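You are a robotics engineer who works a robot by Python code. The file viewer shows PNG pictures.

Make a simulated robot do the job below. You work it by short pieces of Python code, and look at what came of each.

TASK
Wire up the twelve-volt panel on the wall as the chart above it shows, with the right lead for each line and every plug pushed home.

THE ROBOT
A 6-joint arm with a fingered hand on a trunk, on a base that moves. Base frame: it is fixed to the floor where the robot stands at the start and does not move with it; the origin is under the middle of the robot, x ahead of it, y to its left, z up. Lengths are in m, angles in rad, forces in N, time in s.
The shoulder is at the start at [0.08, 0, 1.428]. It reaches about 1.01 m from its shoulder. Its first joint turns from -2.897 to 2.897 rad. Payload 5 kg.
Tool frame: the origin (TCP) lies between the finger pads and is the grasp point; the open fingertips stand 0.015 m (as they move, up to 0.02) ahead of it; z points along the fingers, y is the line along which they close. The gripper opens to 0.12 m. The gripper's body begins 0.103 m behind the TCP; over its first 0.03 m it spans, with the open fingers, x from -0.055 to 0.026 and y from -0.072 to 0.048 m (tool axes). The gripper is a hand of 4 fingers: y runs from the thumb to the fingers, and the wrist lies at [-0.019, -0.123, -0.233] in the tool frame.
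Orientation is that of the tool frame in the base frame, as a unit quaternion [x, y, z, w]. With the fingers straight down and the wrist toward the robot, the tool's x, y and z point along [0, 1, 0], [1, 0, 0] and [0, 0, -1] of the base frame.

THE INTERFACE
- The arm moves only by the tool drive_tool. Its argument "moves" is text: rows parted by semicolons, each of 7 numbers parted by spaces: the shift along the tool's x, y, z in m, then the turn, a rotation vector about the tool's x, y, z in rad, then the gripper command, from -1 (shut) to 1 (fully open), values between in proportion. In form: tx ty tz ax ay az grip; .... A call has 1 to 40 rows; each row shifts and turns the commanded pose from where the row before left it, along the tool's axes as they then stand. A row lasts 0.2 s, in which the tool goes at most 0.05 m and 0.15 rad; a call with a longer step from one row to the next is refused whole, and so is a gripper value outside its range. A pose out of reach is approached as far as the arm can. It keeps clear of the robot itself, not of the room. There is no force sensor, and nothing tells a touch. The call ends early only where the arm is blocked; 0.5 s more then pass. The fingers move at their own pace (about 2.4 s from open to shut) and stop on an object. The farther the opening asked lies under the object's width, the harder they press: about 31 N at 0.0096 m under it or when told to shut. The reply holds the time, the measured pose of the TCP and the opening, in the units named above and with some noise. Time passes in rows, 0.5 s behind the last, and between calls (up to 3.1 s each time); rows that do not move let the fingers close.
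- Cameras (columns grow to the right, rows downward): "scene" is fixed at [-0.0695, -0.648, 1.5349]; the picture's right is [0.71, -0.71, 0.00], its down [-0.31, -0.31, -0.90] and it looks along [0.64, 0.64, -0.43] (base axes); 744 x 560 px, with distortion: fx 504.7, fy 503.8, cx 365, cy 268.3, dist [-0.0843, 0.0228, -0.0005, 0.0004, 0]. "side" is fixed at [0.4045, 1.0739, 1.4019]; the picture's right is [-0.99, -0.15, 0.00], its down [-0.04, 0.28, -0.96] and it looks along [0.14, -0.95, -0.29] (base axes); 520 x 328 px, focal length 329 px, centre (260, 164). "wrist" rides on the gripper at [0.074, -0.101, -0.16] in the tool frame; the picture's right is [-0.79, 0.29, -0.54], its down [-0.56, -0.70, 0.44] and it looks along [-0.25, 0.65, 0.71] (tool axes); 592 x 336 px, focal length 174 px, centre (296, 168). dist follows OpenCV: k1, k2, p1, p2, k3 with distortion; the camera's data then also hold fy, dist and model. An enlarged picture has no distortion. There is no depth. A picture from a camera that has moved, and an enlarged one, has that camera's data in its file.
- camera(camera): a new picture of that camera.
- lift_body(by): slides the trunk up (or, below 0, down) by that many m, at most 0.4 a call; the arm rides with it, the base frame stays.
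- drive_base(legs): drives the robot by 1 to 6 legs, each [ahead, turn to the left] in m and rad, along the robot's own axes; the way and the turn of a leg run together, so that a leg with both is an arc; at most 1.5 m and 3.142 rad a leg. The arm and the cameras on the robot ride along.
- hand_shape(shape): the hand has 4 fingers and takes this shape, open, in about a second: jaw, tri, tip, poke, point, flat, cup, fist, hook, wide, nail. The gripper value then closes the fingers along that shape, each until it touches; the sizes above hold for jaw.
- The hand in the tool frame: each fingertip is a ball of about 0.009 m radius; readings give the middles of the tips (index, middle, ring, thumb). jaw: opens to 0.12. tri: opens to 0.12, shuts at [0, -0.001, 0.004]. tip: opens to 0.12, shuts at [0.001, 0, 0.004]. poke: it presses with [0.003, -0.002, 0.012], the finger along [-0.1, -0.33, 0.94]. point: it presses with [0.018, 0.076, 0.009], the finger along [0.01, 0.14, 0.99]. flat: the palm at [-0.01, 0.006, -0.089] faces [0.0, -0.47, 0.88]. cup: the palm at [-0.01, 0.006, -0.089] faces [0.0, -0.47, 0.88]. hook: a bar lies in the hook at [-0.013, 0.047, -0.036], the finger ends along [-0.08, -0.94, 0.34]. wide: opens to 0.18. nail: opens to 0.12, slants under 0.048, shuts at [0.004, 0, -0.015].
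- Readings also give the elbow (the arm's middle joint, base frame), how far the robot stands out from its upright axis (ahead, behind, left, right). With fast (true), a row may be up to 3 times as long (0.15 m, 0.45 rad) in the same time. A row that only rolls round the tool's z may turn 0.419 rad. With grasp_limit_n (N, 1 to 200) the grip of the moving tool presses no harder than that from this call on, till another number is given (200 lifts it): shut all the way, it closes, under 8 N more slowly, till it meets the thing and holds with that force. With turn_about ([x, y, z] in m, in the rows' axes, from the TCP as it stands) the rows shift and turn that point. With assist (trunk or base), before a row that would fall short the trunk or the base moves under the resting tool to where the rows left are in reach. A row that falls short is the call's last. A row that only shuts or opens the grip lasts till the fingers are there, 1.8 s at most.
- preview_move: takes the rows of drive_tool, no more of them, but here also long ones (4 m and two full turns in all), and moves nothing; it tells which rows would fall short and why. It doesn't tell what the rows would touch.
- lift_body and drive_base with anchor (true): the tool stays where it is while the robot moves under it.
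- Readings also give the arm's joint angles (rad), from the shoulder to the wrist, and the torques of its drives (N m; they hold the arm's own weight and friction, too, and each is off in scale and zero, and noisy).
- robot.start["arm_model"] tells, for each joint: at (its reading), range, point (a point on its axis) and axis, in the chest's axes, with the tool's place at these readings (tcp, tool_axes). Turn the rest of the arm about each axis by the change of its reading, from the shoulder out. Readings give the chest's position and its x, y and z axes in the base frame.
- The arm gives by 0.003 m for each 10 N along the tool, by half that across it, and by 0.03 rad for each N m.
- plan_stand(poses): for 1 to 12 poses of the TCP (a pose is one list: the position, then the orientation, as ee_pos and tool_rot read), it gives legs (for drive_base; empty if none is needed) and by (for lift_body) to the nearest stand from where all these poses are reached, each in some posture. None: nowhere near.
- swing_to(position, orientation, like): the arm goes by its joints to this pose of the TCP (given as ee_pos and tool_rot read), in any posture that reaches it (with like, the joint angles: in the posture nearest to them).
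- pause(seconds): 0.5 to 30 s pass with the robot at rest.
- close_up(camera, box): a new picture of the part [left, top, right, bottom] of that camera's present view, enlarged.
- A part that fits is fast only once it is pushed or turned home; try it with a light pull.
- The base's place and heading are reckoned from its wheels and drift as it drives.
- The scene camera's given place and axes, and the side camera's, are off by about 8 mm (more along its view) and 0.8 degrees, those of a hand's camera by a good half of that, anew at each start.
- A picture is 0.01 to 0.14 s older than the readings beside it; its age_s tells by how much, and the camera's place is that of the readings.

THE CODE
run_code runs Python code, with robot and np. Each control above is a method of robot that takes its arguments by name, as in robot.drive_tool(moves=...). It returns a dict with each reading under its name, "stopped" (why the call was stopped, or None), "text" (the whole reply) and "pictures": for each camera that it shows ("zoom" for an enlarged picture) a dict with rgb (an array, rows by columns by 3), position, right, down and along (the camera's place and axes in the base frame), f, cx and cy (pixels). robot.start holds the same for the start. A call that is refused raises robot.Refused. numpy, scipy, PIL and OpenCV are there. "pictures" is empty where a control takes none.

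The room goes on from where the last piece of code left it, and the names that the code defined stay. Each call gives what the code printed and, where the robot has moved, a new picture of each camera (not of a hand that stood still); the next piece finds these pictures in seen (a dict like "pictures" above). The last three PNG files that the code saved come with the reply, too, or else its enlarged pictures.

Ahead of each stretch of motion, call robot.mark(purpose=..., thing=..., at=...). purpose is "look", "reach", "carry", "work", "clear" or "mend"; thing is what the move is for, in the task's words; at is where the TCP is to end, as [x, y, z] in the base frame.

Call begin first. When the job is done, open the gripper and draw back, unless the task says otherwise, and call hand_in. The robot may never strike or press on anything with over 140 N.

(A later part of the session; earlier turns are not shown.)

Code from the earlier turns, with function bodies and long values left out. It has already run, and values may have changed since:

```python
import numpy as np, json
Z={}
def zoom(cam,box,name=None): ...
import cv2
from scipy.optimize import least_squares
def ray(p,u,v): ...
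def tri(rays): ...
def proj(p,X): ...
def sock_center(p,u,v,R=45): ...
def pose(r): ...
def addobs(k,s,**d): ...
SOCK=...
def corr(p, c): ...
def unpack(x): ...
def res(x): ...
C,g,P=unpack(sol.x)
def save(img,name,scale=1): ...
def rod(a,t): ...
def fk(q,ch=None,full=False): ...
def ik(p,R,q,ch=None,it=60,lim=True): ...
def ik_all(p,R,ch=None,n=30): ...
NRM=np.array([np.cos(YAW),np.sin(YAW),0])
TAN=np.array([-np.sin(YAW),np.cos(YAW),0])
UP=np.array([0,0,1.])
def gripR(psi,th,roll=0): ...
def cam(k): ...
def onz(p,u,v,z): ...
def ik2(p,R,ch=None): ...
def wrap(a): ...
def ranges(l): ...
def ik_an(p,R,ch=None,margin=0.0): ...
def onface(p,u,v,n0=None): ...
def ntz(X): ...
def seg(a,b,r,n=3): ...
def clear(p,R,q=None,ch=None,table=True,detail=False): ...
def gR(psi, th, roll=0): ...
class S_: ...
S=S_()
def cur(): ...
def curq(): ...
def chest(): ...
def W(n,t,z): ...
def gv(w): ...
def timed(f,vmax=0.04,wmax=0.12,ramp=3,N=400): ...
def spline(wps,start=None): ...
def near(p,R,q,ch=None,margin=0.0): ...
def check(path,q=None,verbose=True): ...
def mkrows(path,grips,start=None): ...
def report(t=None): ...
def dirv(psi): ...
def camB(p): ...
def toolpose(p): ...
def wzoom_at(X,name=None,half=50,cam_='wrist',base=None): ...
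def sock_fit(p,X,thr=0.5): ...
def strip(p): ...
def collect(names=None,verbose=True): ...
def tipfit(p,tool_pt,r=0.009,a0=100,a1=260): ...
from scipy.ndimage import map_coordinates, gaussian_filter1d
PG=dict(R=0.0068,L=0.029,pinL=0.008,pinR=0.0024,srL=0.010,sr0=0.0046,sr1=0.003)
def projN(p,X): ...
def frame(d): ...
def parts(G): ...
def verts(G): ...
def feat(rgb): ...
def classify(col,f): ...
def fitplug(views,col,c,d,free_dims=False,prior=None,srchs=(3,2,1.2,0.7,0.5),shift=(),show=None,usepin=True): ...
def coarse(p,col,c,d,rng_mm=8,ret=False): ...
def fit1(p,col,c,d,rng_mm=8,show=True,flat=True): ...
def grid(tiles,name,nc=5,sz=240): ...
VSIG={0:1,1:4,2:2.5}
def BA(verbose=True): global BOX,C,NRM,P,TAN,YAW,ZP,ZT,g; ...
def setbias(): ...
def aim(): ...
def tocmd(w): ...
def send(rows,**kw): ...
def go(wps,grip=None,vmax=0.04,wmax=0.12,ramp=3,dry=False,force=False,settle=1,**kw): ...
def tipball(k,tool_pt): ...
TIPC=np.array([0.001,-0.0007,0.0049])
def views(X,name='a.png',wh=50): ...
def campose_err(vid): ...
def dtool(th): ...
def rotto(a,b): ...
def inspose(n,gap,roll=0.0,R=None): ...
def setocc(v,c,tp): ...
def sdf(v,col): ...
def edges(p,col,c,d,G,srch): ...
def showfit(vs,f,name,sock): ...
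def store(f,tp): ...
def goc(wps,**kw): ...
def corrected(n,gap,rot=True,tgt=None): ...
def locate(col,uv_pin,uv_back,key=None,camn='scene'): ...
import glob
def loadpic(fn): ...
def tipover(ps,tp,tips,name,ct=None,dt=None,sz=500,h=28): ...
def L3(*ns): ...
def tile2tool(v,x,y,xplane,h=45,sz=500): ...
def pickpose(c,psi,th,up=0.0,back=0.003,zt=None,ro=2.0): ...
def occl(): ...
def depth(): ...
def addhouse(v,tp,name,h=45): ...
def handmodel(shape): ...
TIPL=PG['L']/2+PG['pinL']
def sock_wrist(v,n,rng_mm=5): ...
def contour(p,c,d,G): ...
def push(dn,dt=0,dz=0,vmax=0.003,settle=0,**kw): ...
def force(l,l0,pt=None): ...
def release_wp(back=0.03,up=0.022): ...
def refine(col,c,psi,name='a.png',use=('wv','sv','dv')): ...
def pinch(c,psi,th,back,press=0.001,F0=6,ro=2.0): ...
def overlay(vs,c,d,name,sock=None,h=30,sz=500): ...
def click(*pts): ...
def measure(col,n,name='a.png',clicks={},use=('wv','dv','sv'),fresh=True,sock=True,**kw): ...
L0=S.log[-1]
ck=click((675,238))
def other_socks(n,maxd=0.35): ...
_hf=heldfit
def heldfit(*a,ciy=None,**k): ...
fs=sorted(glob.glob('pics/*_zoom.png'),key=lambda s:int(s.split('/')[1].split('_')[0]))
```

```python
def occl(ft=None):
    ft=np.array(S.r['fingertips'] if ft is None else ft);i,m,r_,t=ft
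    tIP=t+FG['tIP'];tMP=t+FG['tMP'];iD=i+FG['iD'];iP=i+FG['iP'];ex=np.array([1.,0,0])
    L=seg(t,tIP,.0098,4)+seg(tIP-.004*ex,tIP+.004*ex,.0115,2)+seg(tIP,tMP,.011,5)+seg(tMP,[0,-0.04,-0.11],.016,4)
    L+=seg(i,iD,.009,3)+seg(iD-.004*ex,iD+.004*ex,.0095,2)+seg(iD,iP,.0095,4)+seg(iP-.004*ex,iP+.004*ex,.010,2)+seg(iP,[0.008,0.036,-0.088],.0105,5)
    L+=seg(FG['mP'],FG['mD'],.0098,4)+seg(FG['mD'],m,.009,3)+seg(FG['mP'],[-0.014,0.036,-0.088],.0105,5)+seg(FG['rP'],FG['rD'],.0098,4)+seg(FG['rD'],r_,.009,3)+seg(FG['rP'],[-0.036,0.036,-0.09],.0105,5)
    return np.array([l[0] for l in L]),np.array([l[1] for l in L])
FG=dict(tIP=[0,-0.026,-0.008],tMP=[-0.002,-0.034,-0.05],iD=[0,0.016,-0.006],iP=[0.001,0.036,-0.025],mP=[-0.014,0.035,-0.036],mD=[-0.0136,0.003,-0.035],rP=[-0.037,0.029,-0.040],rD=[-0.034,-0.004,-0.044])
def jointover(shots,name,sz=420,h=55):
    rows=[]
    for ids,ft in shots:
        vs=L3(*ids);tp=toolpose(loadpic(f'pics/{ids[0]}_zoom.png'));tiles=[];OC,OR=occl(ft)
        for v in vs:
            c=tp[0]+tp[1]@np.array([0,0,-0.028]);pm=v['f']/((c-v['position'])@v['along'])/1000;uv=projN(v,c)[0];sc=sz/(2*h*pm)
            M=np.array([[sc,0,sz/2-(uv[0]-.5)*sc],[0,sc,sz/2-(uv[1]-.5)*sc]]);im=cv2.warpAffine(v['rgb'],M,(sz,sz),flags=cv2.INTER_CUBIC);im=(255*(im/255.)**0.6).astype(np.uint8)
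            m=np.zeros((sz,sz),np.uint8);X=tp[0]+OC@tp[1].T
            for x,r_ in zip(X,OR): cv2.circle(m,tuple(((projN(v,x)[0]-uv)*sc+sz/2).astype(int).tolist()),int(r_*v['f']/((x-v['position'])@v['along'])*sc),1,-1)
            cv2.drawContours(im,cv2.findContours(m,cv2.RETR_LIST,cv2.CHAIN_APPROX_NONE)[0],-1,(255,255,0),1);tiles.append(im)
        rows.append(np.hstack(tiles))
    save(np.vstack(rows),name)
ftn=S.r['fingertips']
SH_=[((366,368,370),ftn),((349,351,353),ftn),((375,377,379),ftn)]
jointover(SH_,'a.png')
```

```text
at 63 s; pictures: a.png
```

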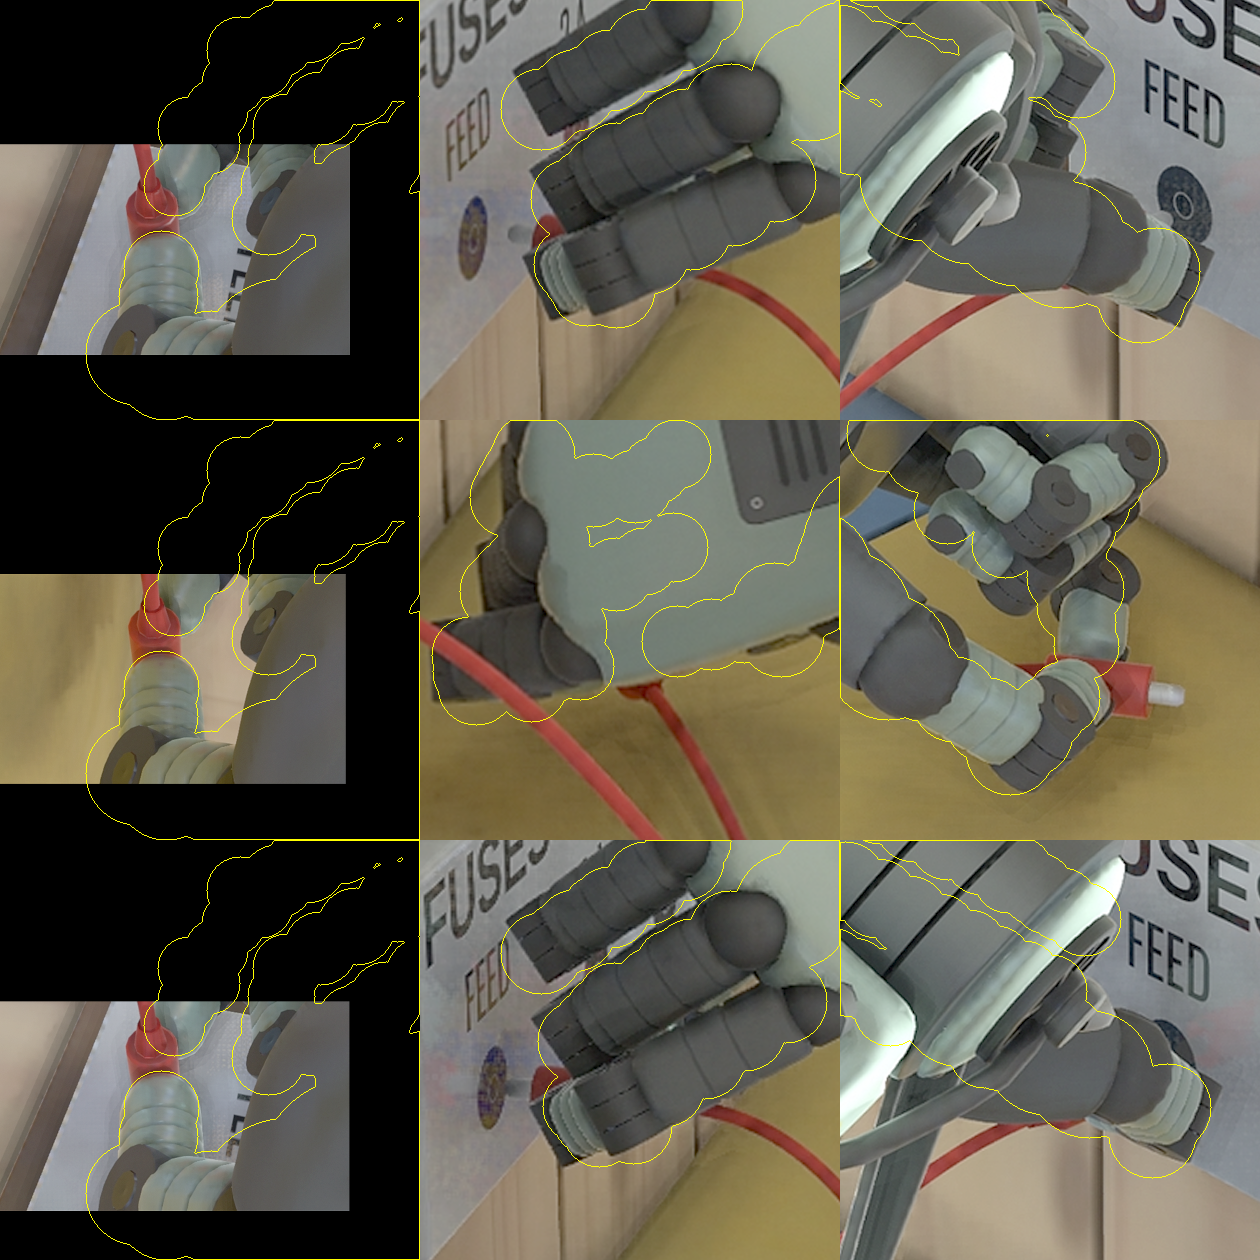

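```python
FG.update(tIP=[-0.0015,-0.026,-0.008],tMP=[-0.005,-0.032,-0.05],iD=[-0.0015,0.016,-0.003],iP=[-0.002,0.036,-0.025],mP=[-0.016,0.035,-0.036],rP=[-0.039,0.029,-0.044])
def setocc(v,c,tp,ft=None):
    OC,OR=occl(ft);X=tp[0]+OC@tp[1].T;dep=(X-v['position'])@v['along'];dc=(c-v['position'])@v['along']
    keep=dep<dc+0.001;v['_occ']=(projN(v,X[keep]),(OR[keep]+0.0012)*v['f']/dep[keep]);return v
def multifit(shots,col,ct0,dt0,sc=0.003,sd_=0.1,sh=1.0,stages=('ch','ch','ch',1.5,1.0,0.7,0.5)):
    """shots: dict(vs,tp,so,clicks); plug pose shared in the tool frame; each shot has its own hand error"""
    VV=verts(PG);st_=np.r_[0,np.cumsum([len(V) for V in VV])];VV=np.vstack(VV);e1=np.array([0,1.,0]);e1=e1-dt0*(e1@dt0);e1/=np.linalg.norm(e1);e2=np.cross(dt0,e1)
    for s in shots:
        if 'ch' in stages and 'SD' not in s: s['SD']=[sdf(v,col)[0] for v in s['vs']]
    x=np.zeros(5+3*len(shots))
    def un(x):
        d=dt0+e1*x[3]*.03+e2*x[4]*.03;return ct0+x[:3]*1e-3,d/np.linalg.norm(d),x[5:].reshape(-1,3)*1e-3
    for stg in stages:
        ct,dt,H=un(x);I={}
        for a,s in enumerate(shots):
            c=s['tp'][0]+s['tp'][1]@ct;d=s['tp'][1]@dt
            for j,v in enumerate(s['vs']):
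                cc=c if j==0 else c+H[a]
                if stg=='ch': e,pm=contour(v,cc,d,PG);e=[k+(k[4],) for k in e if k[0]<2]
                else: e,pm=edges(v,col,cc,d,PG,stg)
                if len(e)>=4:
                    w=np.array([k[3] for k in e])[:,None];I[a,j]=(VV[[st_[k[0]]+k[1] for k in e]]*(1-w)+VV[[st_[k[0]]+k[2] for k in e]]*w,np.array([k[5] for k in e]),np.array([k[6] for k in e]),pm)
        def ff(x):
            ct,dt,H=un(x);out=[]
            for a,s in enumerate(shots):
                c=s['tp'][0]+s['tp'][1]@ct;d=s['tp'][1]@dt;F=frame(d)
                for j,v in enumerate(s['vs']):
                    cc=c if j==0 else c+H[a]
                    if j in s['clicks']:
                        pm=v['f']/((c-v['position'])@v['along'])/1000;out.append((projN(v,cc+(TIPL-PG['pinR'])*d)[0]-s['clicks'][j])/pm/0.2)
                    if (a,j) not in I: continue
                    i=I[a,j];uv=projN(v,cc+i[0]@F.T)
                    if stg=='ch': r_=map_coordinates(s['SD'][j],[uv[:,1]-.5,uv[:,0]-.5],order=1,mode='nearest')/i[3];k=1.5
                    else: r_=((uv-i[2])*i[1]).sum(1)/i[3];k=0.4*stg
                    out.append(np.sign(r_)*k*np.sqrt(np.log1p((r_/k)**2))/(0.8 if stg=='ch' else 0.35))
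                for v,n,uv,sg in s['so']:
                    pm=v['f']/((P[n]-v['position'])@v['along'])/1000;out.append((projN(v,P[n]-H[a])[0]-uv)/pm/sg)
            return np.concatenate(out+[(ct-ct0)/sc,[(ct-ct0)[1]/0.002],(dt-dt0)/sd_,x[5:]/sh])
        sol=least_squares(ff,x,method='lm');x=sol.x
    ct,dt,H=un(x);s=shots[-1];R=s['tp'][1];cov=np.linalg.inv(sol.jac.T@sol.jac)
    Jt=np.zeros((3,len(x)));Jt[:,:3]=R;Jt[:,3]=R@e1*30*TIPL;Jt[:,4]=R@e2*30*TIPL;Jt[:,-3:]=np.eye(3);Bm=np.array([NRM,TAN,UP])
    return dict(c=s['tp'][0]+R@ct+H[-1],d=R@dt,h=H[-1],H=H,n=[len(i[0]) for i in I.values()],sdtip=np.sqrt(np.diag(Bm@Jt@cov@Jt.T@Bm.T)))
def mkshot(vs,tp,so,clicks={}):
    c0=tp[0]+tp[1]@S.ct;return dict(vs=[setocc(v,c0,tp) for v in vs],tp=tp,so=so,clicks=dict(clicks))
v_=corr(loadpic('pics/364_zoom.png'),C['w'])
s1=mkshot(L3(366,368,370),toolpose(loadpic('pics/366_zoom.png')),[(strip(v_),'f2',sock_fit(v_,P['f2'])[0],0.25)])
c1=P['feed']+W(-0.0085,-0.0041,0.001)-0.0025*W(0.99,-0.116,0.075);s1['clicks']={j:projN(s1['vs'][j],c1)[0] for j in (1,2)}
s2=mkshot(L3(375,377,379),toolpose(loadpic('pics/375_zoom.png')),S.so,click((645,246)))
f=multifit([s1,s2],'red',S.pri[0],dtool(S.th));showfit(s2['vs'],f,'a.png','feed');store(f,s2['tp']);depth();print(f['H']*1000)
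```

```text
dir [ 0.999  0.043 -0.005] hand err [-0.   0.1 -0. ] n [22, 17, 6, 22, 24, 6] sd tip [0.17 0.32 0.17] tip-sock mm [-3.8  0.4  0.3]
plug centre from tips mm: along 5.0 side -0.8 below 3.9 tips apart 27.0 tilt 51.7
[[ 0.0788 -1.0009  0.6824]
 [-0.025   0.0751 -0.0024]]
at 63 s; pictures: a.png
```

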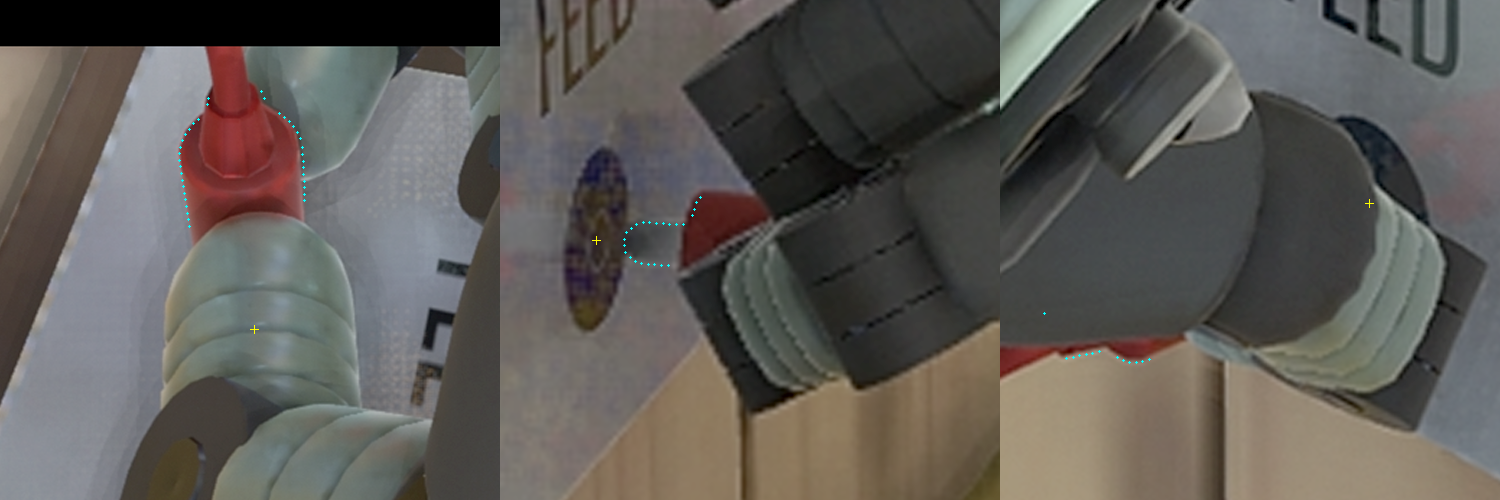

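```python
def measure(col,n,name='a.png',clicks={},use=('wv','dv','sv'),fresh=True,sock=True,keep=False,**kw):
    if fresh:
        S.prev=(S.shots if keep else [])
        S.so=other_socks(n) if (n and sock) else []
        X=cur()[0]+cur()[1]@(S.ct+0.008*S.dt)
        wzoom_at(X,'wv');wzoom_at(X,'dv',half=43,cam_='side');wzoom_at(X,'sv',half=62,cam_='scene');S.pri=(S.ct,S.dt)
    tp=toolpose(Z['wv']);s=mkshot([cam(k) for k in use],tp,list(S.so),clicks)
    if n and sock and S.th>0:
        o=sock_wrist(s['vs'][0],n)
        if o and o[1]>0.17: s['so']+=[(s['vs'][0],n,o[0],0.15)]
        print('socket in wrist view',None if o is None else ((o[0]-projN(s['vs'][0],P[n])[0]).round(1),round(float(o[1]),2)),end=' ')
    print('others',[x[1] for x in S.so])
    S.shots=S.prev+[s];f=multifit(S.shots,col,*S.pri,**kw);showfit(s['vs'],f,name,n);store(f,tp);S.vs=s['vs'];depth()
    return f
goc([corrected('feed',0.001,False),corrected('feed',-0.007,False)],vmax=0.003,ramp=1,settle=0,force=True);print(force(S.log[-1],L0))
f=measure('red','feed',stages=(2,1.5,1.0,0.7,0.5),sc=0.0015,sd_=0.06)
```

```text
rows 4 max joint step 0.01 limit margin 0.73 clearance 0.003 (row,sphere,box (3, 30, 0)) q_end [ 0.03  0.2   0.    1.81  0.69 -1.2  -1.85]
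t=64.0 ntz [0.685  0.1508 0.9843] open 0.007 err mm [-2.4  0.9  0.9] rot [ 7. -3. -4.] tips [0.0049, 0.0109, -0.0143] [0.0041, -0.0145, -0.0169]
(array([ 4.9,  0.9, -0.4]), array([ 0.42, -0.46, -0.14,  0.1 ,  0.  , -0.05]))
others ['solar', 'charge', 'f2']
dir [0.999 0.036 0.013] hand err [0.2 0.3 0.2] n [22, 14] sd tip [0.56 1.36 0.72] tip-sock mm [ 4.   1.  -0.2]
plug centre from tips mm: along 4.0 side -0.6 below 5.2 tips apart 25.5 tilt 50.7
at 64 s; pictures: scene, wrist, side, a.png
```

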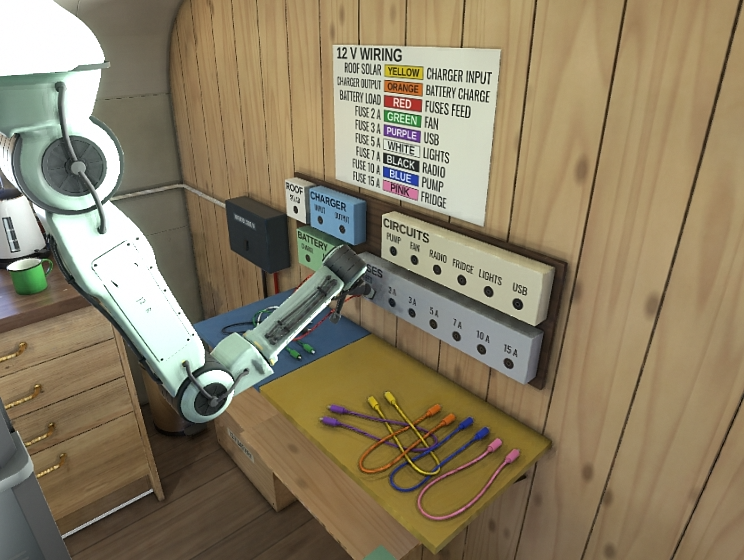

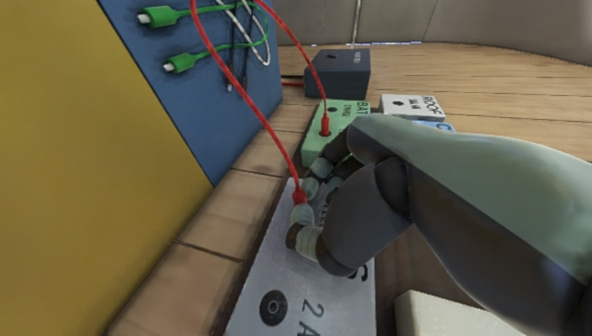

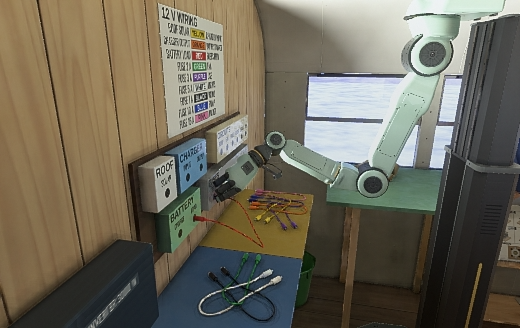

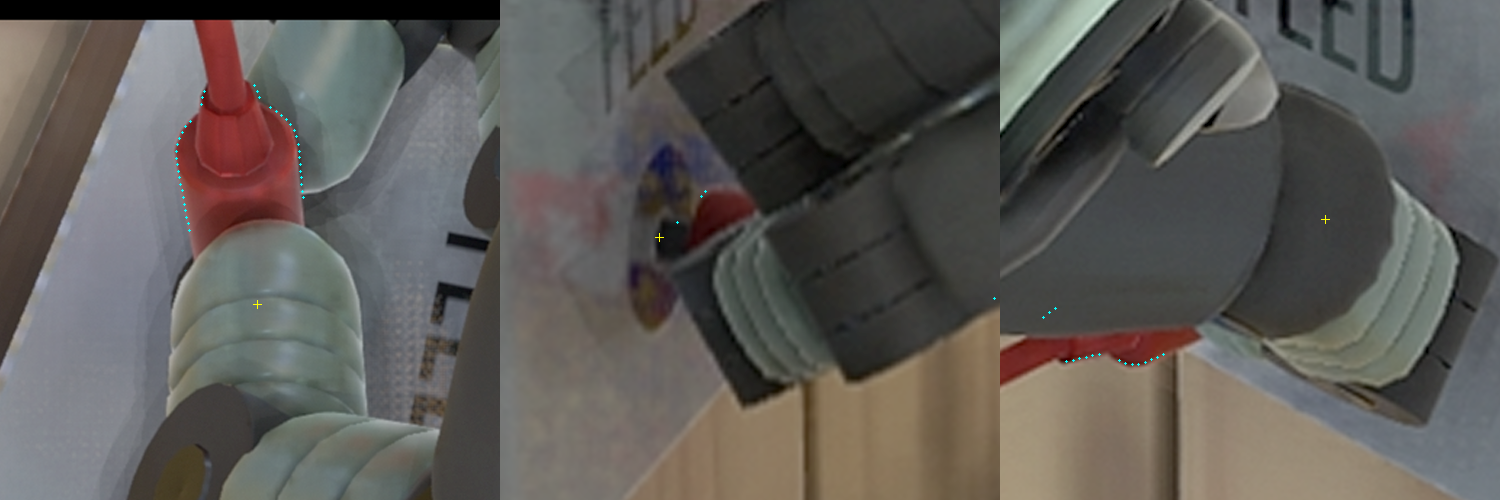

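```python
push(0.005,dz=-0.0003,dt=-0.0004,grasp_limit_n=18);print(force(S.log[-1],L0))
f=measure('red','feed',stages=(2,1.5,1.0,0.7,0.5),sc=0.0015,sd_=0.06)
```

```text
rows 2 max joint step 0.01 limit margin 0.76 clearance -0.002 (row,sphere,box (1, 30, 0)) q_end [ 0.03  0.21  0.    1.79  0.7  -1.2  -1.86]
t=64.9 ntz [0.6874 0.15   0.9831] open 0.007 err mm [-5.   0.6  0. ] rot [ 6. -1. -2.] tips [0.0049, 0.0109, -0.0143] [0.0041, -0.0145, -0.0169]
(array([ 8.1,  0.1, -1.1]), array([ 0.39, -1.1 , -0.01,  0.12,  0.04, -0.06]))
others ['solar', 'charge', 'f2']
dir [0.997 0.065 0.05 ] hand err [ 1.  -0.6 -0.3] n [23, 21] sd tip [0.58 1.37 0.82] tip-sock mm [ 5.8  1.7 -0.2]
plug centre from tips mm: along 2.7 side -0.1 below 6.8 tips apart 25.5 tilt 48.5
at 65 s; pictures: scene, wrist, side, a.png
```

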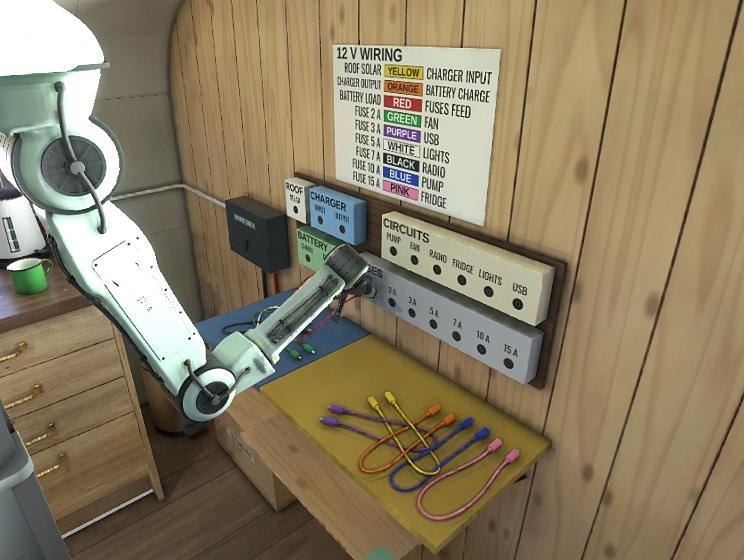

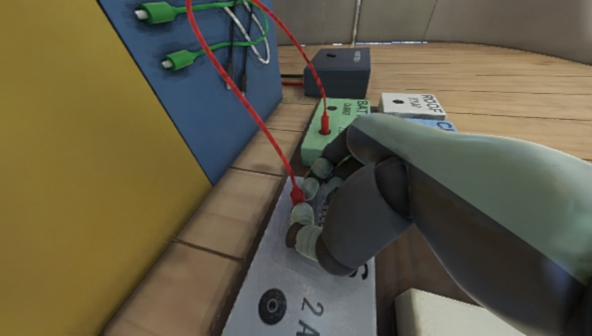

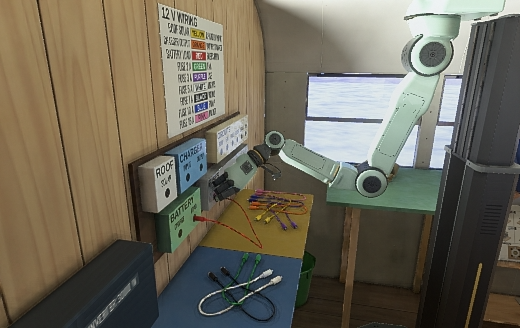

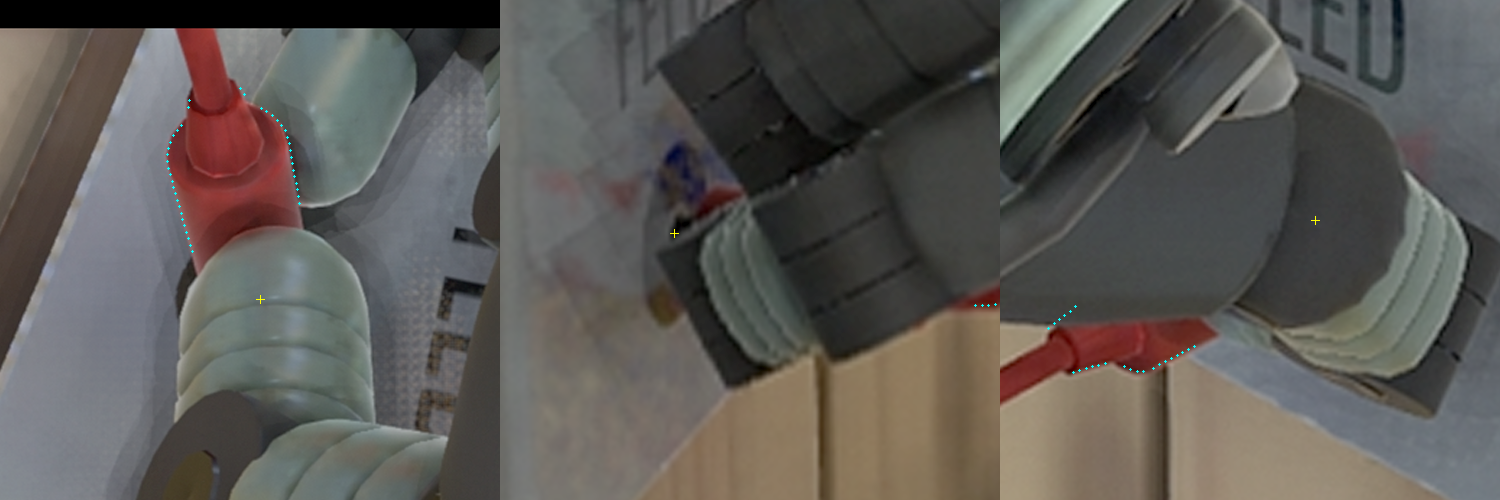

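```python
push(0.0025,dz=0.0007,dt=0.0);print(force(S.log[-1],L0))
f=measure('red','feed',stages=(2,1.5,1.0,0.7,0.5),sc=0.002,sd_=0.08)
```

```text
rows 1 max joint step 0.02 limit margin 0.78 clearance -0.005 (row,sphere,box (0, 30, 0)) q_end [ 0.03  0.22  0.    1.78  0.7  -1.2  -1.86]
t=65.7 ntz [0.6903 0.1492 0.9836] open 0.0066 err mm [-4.6 -0.3 -0.2] rot [ 6. -1. -2.] tips [0.0049, 0.0109, -0.0143] [0.0041, -0.0145, -0.0169]
(array([ 7.3, -0.8, -3.3]), array([ 0.47, -0.62, -0.13,  0.14, -0.02, -0.09]))
others ['solar', 'charge', 'f2']
dir [0.994 0.097 0.054] hand err [0.9 0.2 0.4] n [25, 8, 27] sd tip [0.45 1.   0.77] tip-sock mm [ 7.1  3.5 -1.1]
plug centre from tips mm: along 1.0 side 1.1 below 8.4 tips apart 25.5 tilt 48.3
at 66 s; pictures: scene, wrist, side, a.png
```

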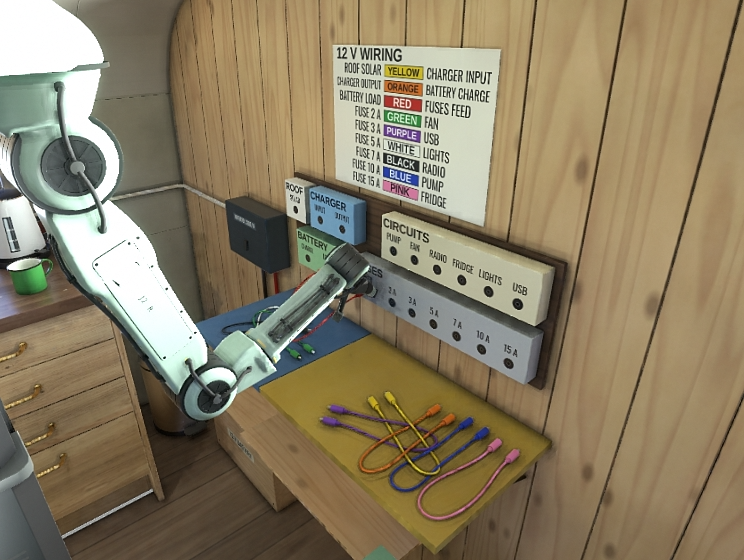

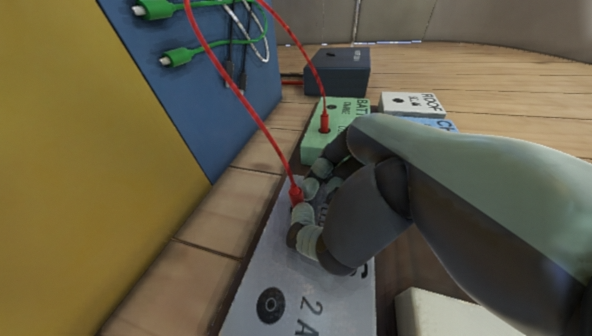

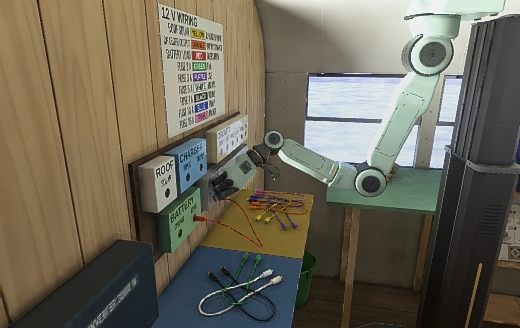

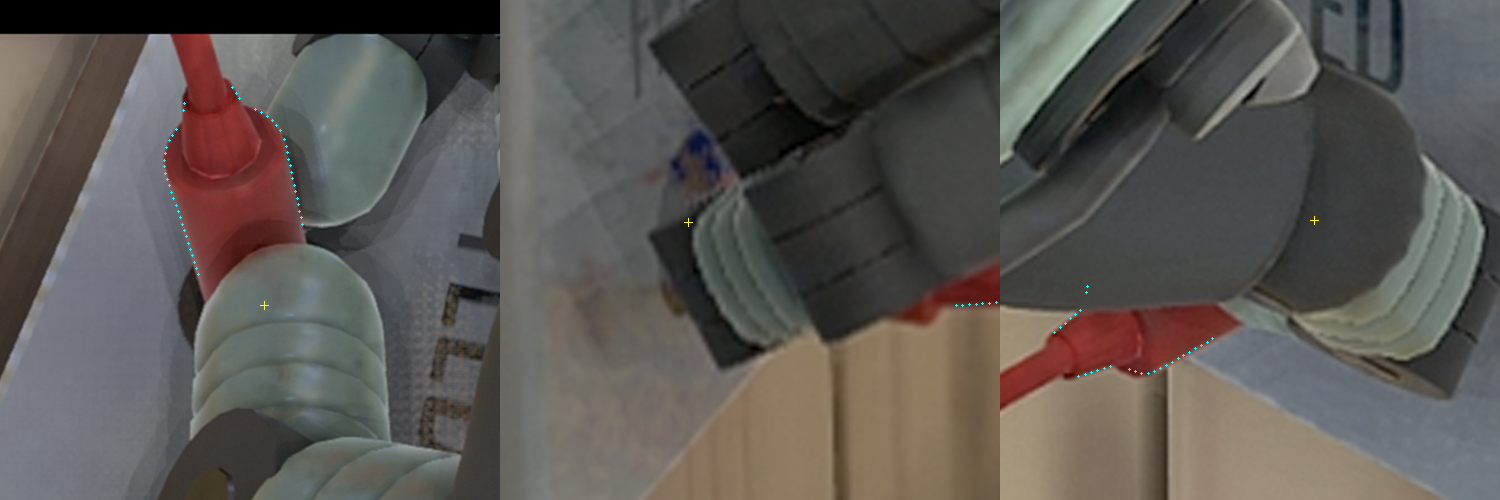

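```python
robot.mark(purpose='mend',thing='red plug half in FUSES FEED: pinch it lower',at=S.cmd[0].round(3).tolist())
push(-0.005,dz=-0.001);print(force(S.log[-1],L0))
f=measure('red','feed',stages=(2,1.5,1.0,0.7,0.5),sc=0.002,sd_=0.08)
```

```text
rows 2 max joint step 0.01 limit margin 0.77 clearance -0.002 (row,sphere,box (0, 30, 0)) q_end [ 0.03  0.21  0.    1.8   0.7  -1.2  -1.86]
t=66.5 ntz [0.6898 0.1489 0.9839] open 0.0047 err mm [-0.1 -0.6  1.1] rot [ 8. -5. -6.] tips [0.0045, 0.0129, -0.0142] [0.0037, -0.014, -0.0171]
(array([ 0.1, -0.7, -4.3]), array([ 0.25, -0.53, -0.03,  0.06,  0.03, -0.01]))
others ['solar', 'charge', 'f2']
dir [0.989 0.146 0.023] hand err [-0.2  0.1 -0.7] n [21, 30] sd tip [0.63 1.13 0.91] tip-sock mm [ 6.4  4.6 -2.1]
plug centre from tips mm: along 1.0 side 0.2 below 9.7 tips apart 27.1 tilt 50.2
at 67 s; pictures: scene, wrist, side, a.png
```

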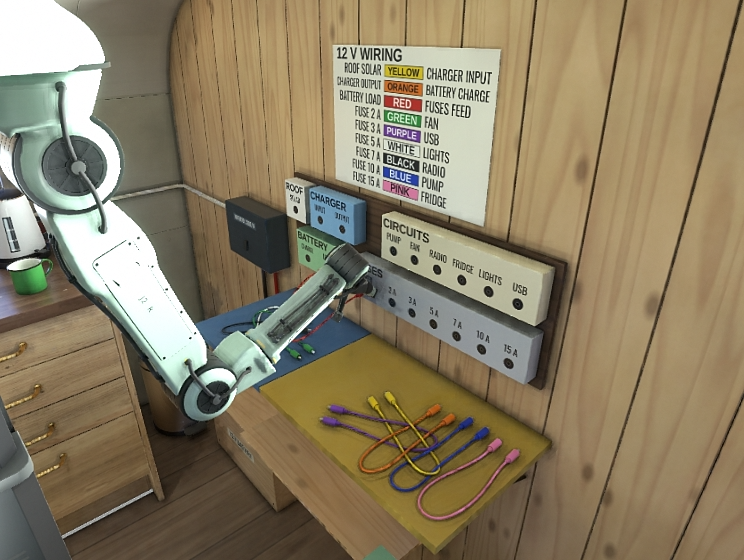

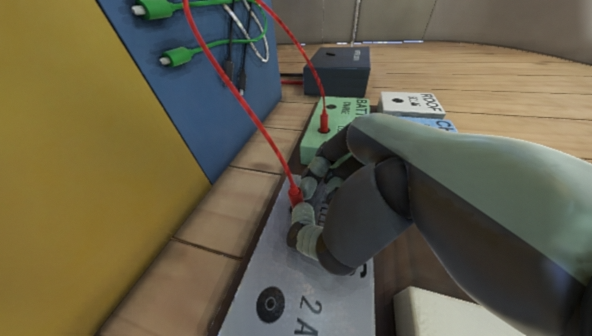

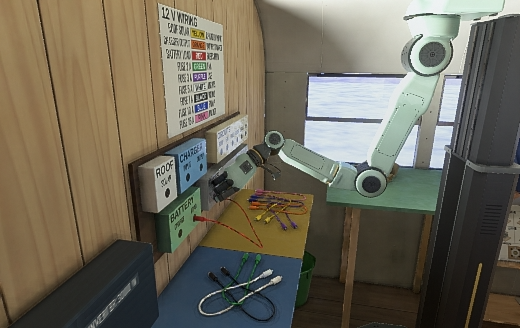

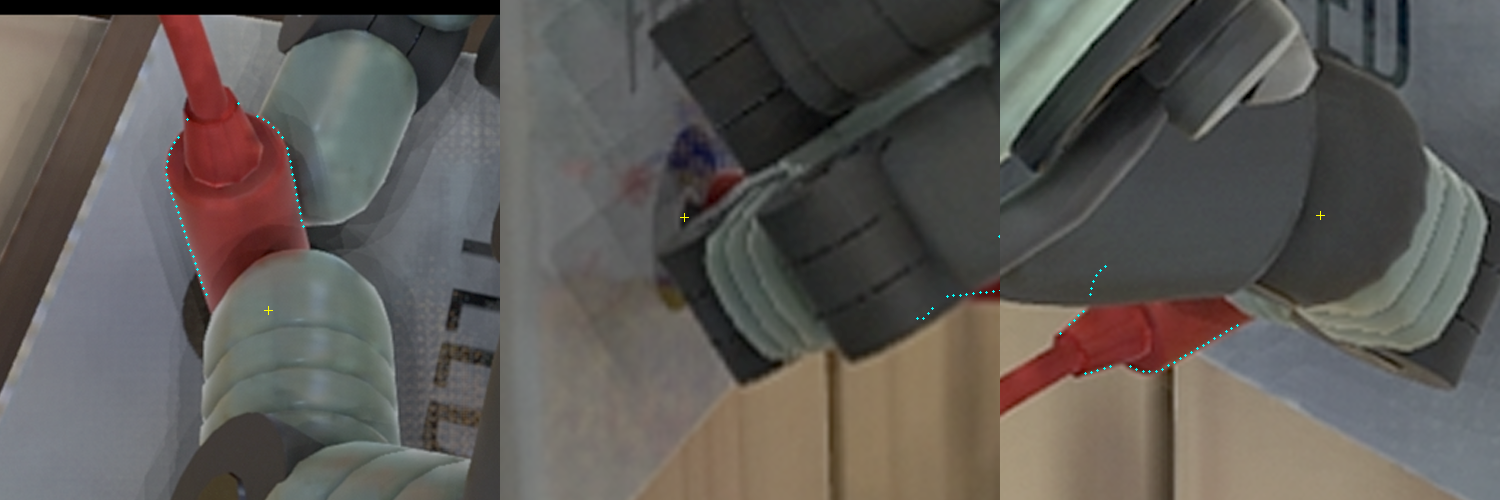

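```python
send([f'0 0 0 0 0 0 {gv(0.021)}']);report();print(force(S.log[-1],L0))
tp=cur();c0=P['feed']-(TIPL-0.0055)*NRM;S.ct=tp[1].T@(c0-tp[0]);S.dt=tp[1].T@NRM
f=measure('red','feed',sc=0.002,sd_=0.05)
```

```text
t=68.1 ntz [0.6891 0.1497 0.9818] open 0.0232 tips [0.004, 0.0193, -0.0153] [0.0032, -0.0211, -0.0175]
(array([0.2, 0.2, 0.3]), array([ 0.56, -0.1 , -0.28,  0.12, -0.  , -0.03]))
others ['solar', 'charge', 'f2']
dir [0.998 0.031 0.053] hand err [-0.1  0.8  0.8] n [24, 16] sd tip [0.58 1.35 0.79] tip-sock mm [ 6.2  1.  -0.3]
plug centre from tips mm: along 0.9 side -0.4 below 6.2 tips apart 40.5 tilt 48.5
at 68 s; pictures: scene, wrist, side, a.png
```

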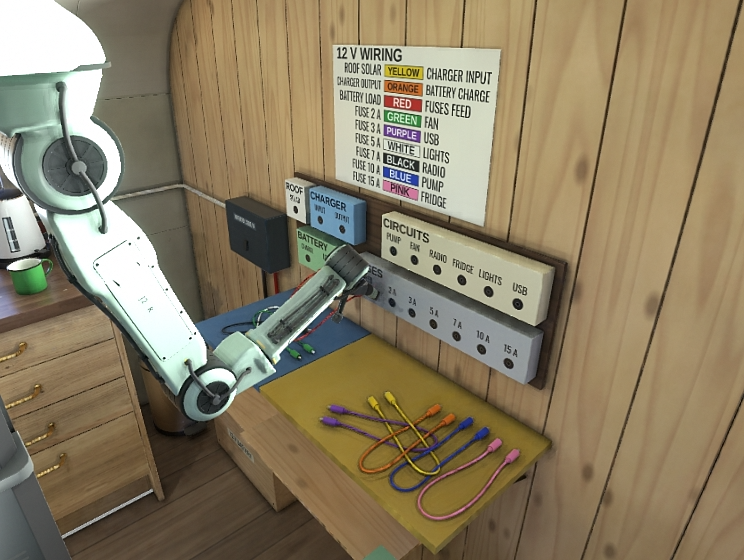

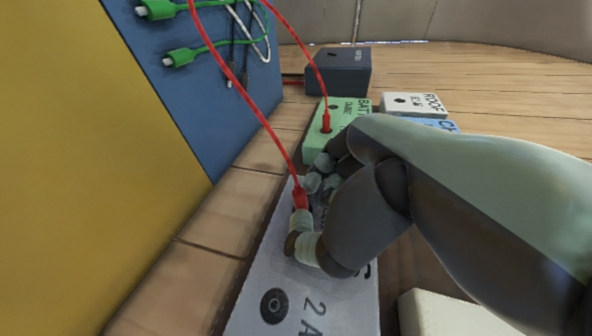

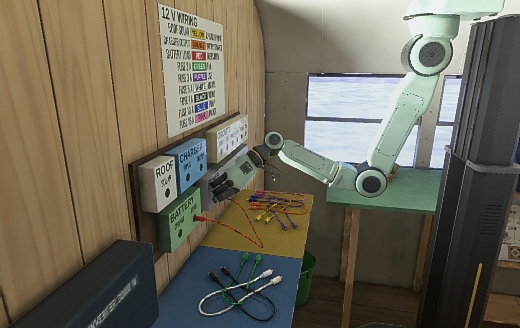

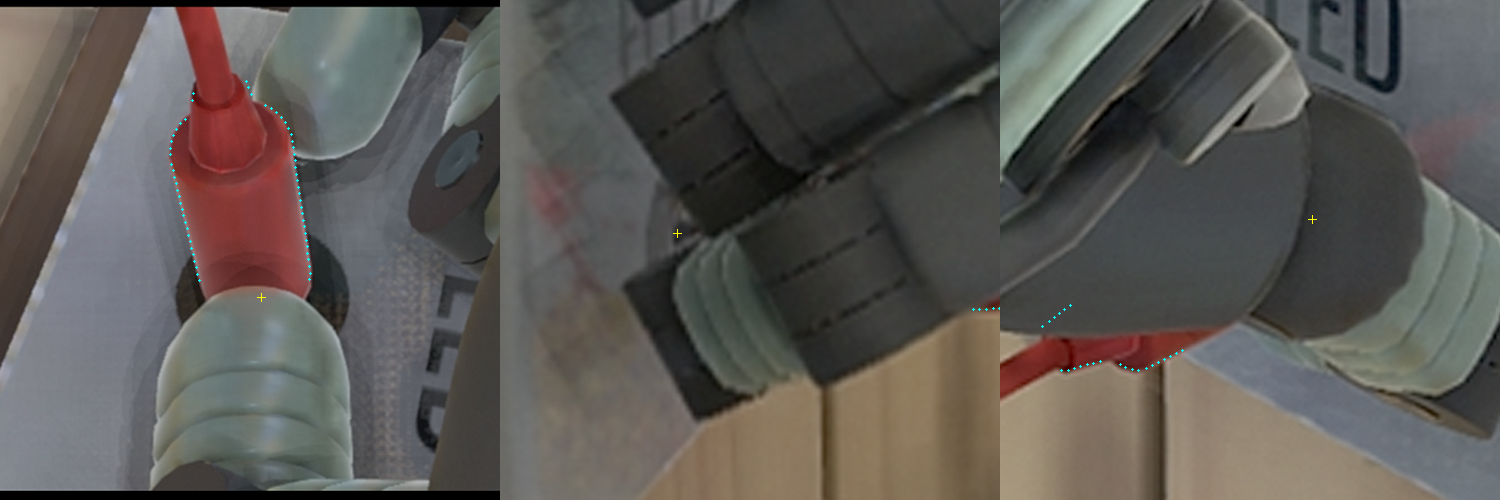

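```python
push(-0.005,dz=-0.0052,dt=0.0,vmax=0.008)
send(['0 0 0 0 0 0 -1'],grasp_limit_n=18);report();print(force(S.log[-1],L0))
tp=cur();c0=P['feed']-(TIPL-0.0058)*NRM;S.ct=tp[1].T@(c0-tp[0]);S.dt=tp[1].T@NRM
f=measure('red','feed',sc=0.002,sd_=0.05)
```

```text
rows 1 max joint step 0.01 limit margin 0.76 clearance 0.005 (row,sphere,box (0, 30, 0)) q_end [ 0.03  0.19  0.    1.8   0.7  -1.19 -1.87]
t=68.8 ntz [0.6852 0.1505 0.9778] open 0.0228 err mm [0.3 1.  0.2] rot [ 5. -3. -5.] tips [0.004, 0.0193, -0.0153] [0.0032, -0.0211, -0.0175]
t=70.3 ntz [0.6851 0.1509 0.9773] open 0.0081 tips [0.0049, 0.012, -0.015] [0.0036, -0.0161, -0.0163]
(array([-0.3, -1. ,  0.8]), array([ 0.67,  0.33, -0.42,  0.14, -0.05, -0.05]))
others ['solar', 'charge', 'f2']
dir [0.999 0.026 0.042] hand err [-1.2  0.7 -1.3] n [26] sd tip [1.27 1.53 0.77] tip-sock mm [ 6.3  0.7 -0.4]
plug centre from tips mm: along 6.2 side -0.6 below 0.2 tips apart 28.2 tilt 49.0
at 70 s; pictures: scene, wrist, side, a.png
```

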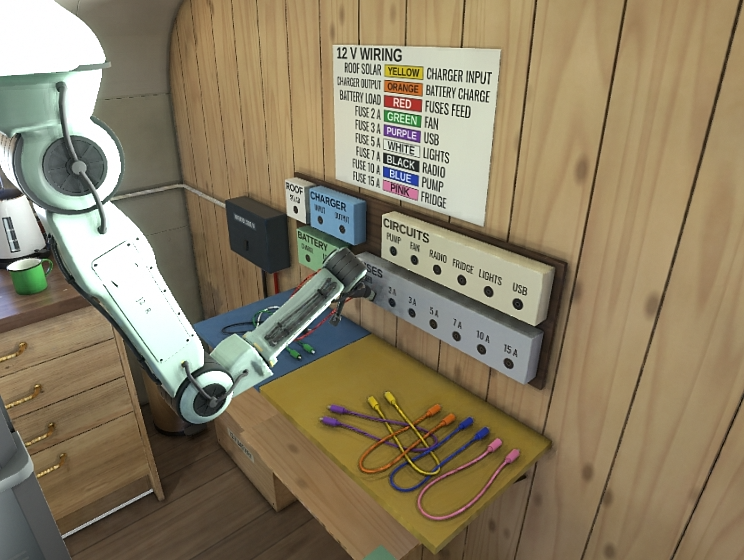

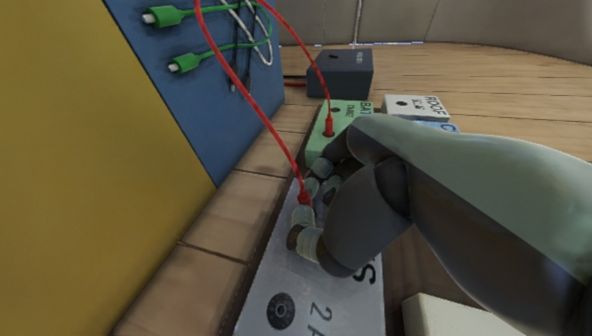

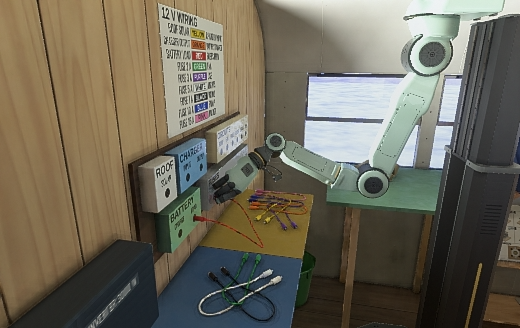

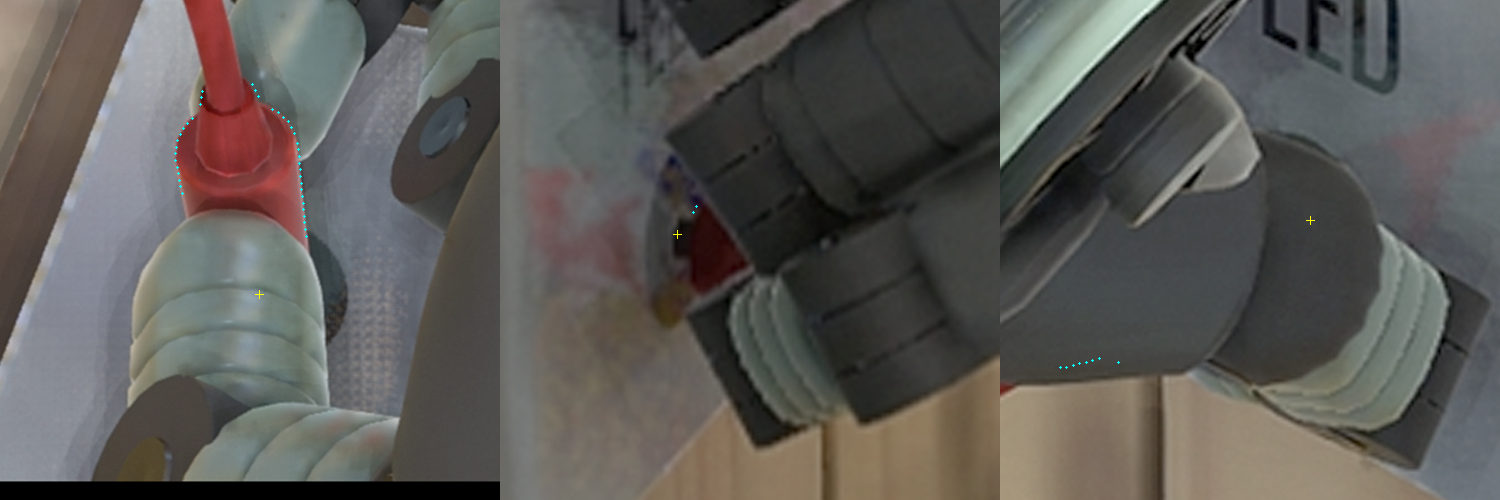

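```python
robot.mark(purpose='work',thing='push red plug home in FUSES FEED',at=(S.cmd[0]+0.004*NRM).round(3).tolist())
push(0.012,dz=0.0004,dt=0.0003);print(force(S.log[-1],L0))
f=measure('red','feed',sc=0.002,sd_=0.05)
```

```text
rows 5 max joint step 0.01 limit margin 0.77 clearance -0.007 (row,sphere,box (4, 30, 0)) q_end [ 0.03  0.21  0.    1.77  0.7  -1.19 -1.87]
t=71.6 ntz [0.6903 0.1501 0.9786] open 0.0088 err mm [-6.6  0.3  0.6] rot [ 6.  2. -2.] tips [0.008, 0.0109, -0.0151] [0.0045, -0.0162, -0.0179]
(array([12. ,  2.4, -0.4]), array([ 0.62, -0.08, -0.33,  0.14, -0.03, -0.06]))
others ['solar', 'charge', 'f2']
dir [0.998 0.041 0.039] hand err [-0.5  1.   0.2] n [23] sd tip [1.3  1.51 0.83] tip-sock mm [11.   1.3 -0.5]
plug centre from tips mm: along 7.3 side 1.1 below -0.0 tips apart 27.5 tilt 49.1
at 72 s; pictures: scene, wrist, side, a.png
```

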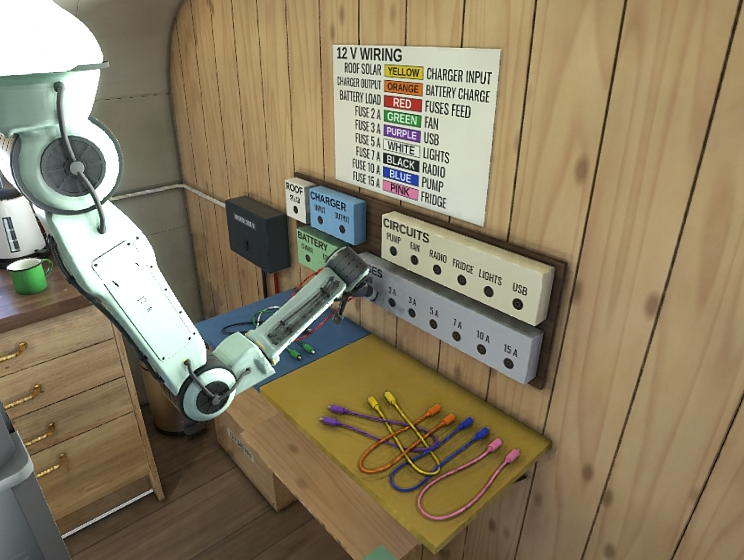

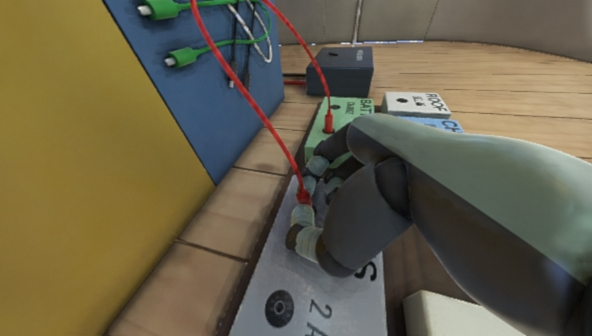

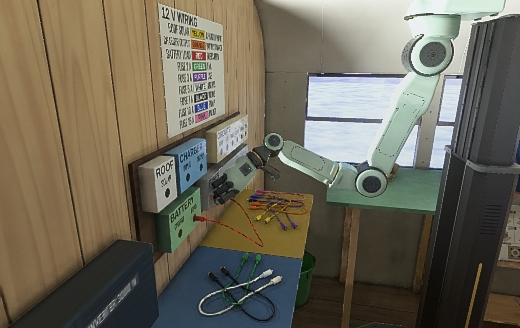

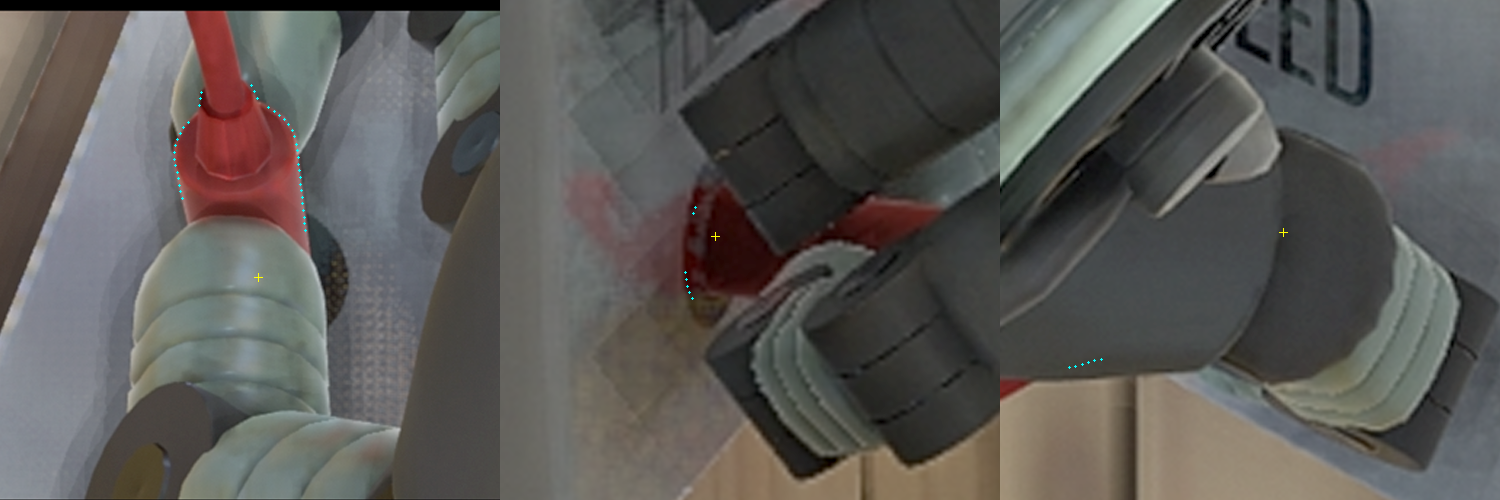

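```python
push(-0.0095,vmax=0.004);print(force(S.log[-1],L0))
f=measure('red','feed',sc=0.002,sd_=0.05)
```

```text
rows 3 max joint step 0.01 limit margin 0.77 clearance -0.004 (row,sphere,box (0, 30, 0)) q_end [ 0.03  0.19  0.    1.8   0.7  -1.19 -1.86]
t=72.5 ntz [0.6883 0.1498 0.9783] open 0.0073 err mm [0.9 0.  0.3] rot [ 5. -3. -5.] tips [0.008, 0.0109, -0.0151] [0.0033, -0.016, -0.0167]
(array([-4.3, -0.1, -0.4]), array([ 0.61,  0.2 , -0.36,  0.12, -0.03, -0.04]))
others ['solar', 'charge', 'f2']
dir [0.995 0.015 0.101] hand err [-0.2  0.4 -0.4] n [24, 8] sd tip [0.21 0.73 0.45] tip-sock mm [11.1  0.6  1.7]
plug centre from tips mm: along 8.1 side 0.8 below -0.1 tips apart 27.4 tilt 45.6
at 73 s; pictures: scene, wrist, side, a.png
```

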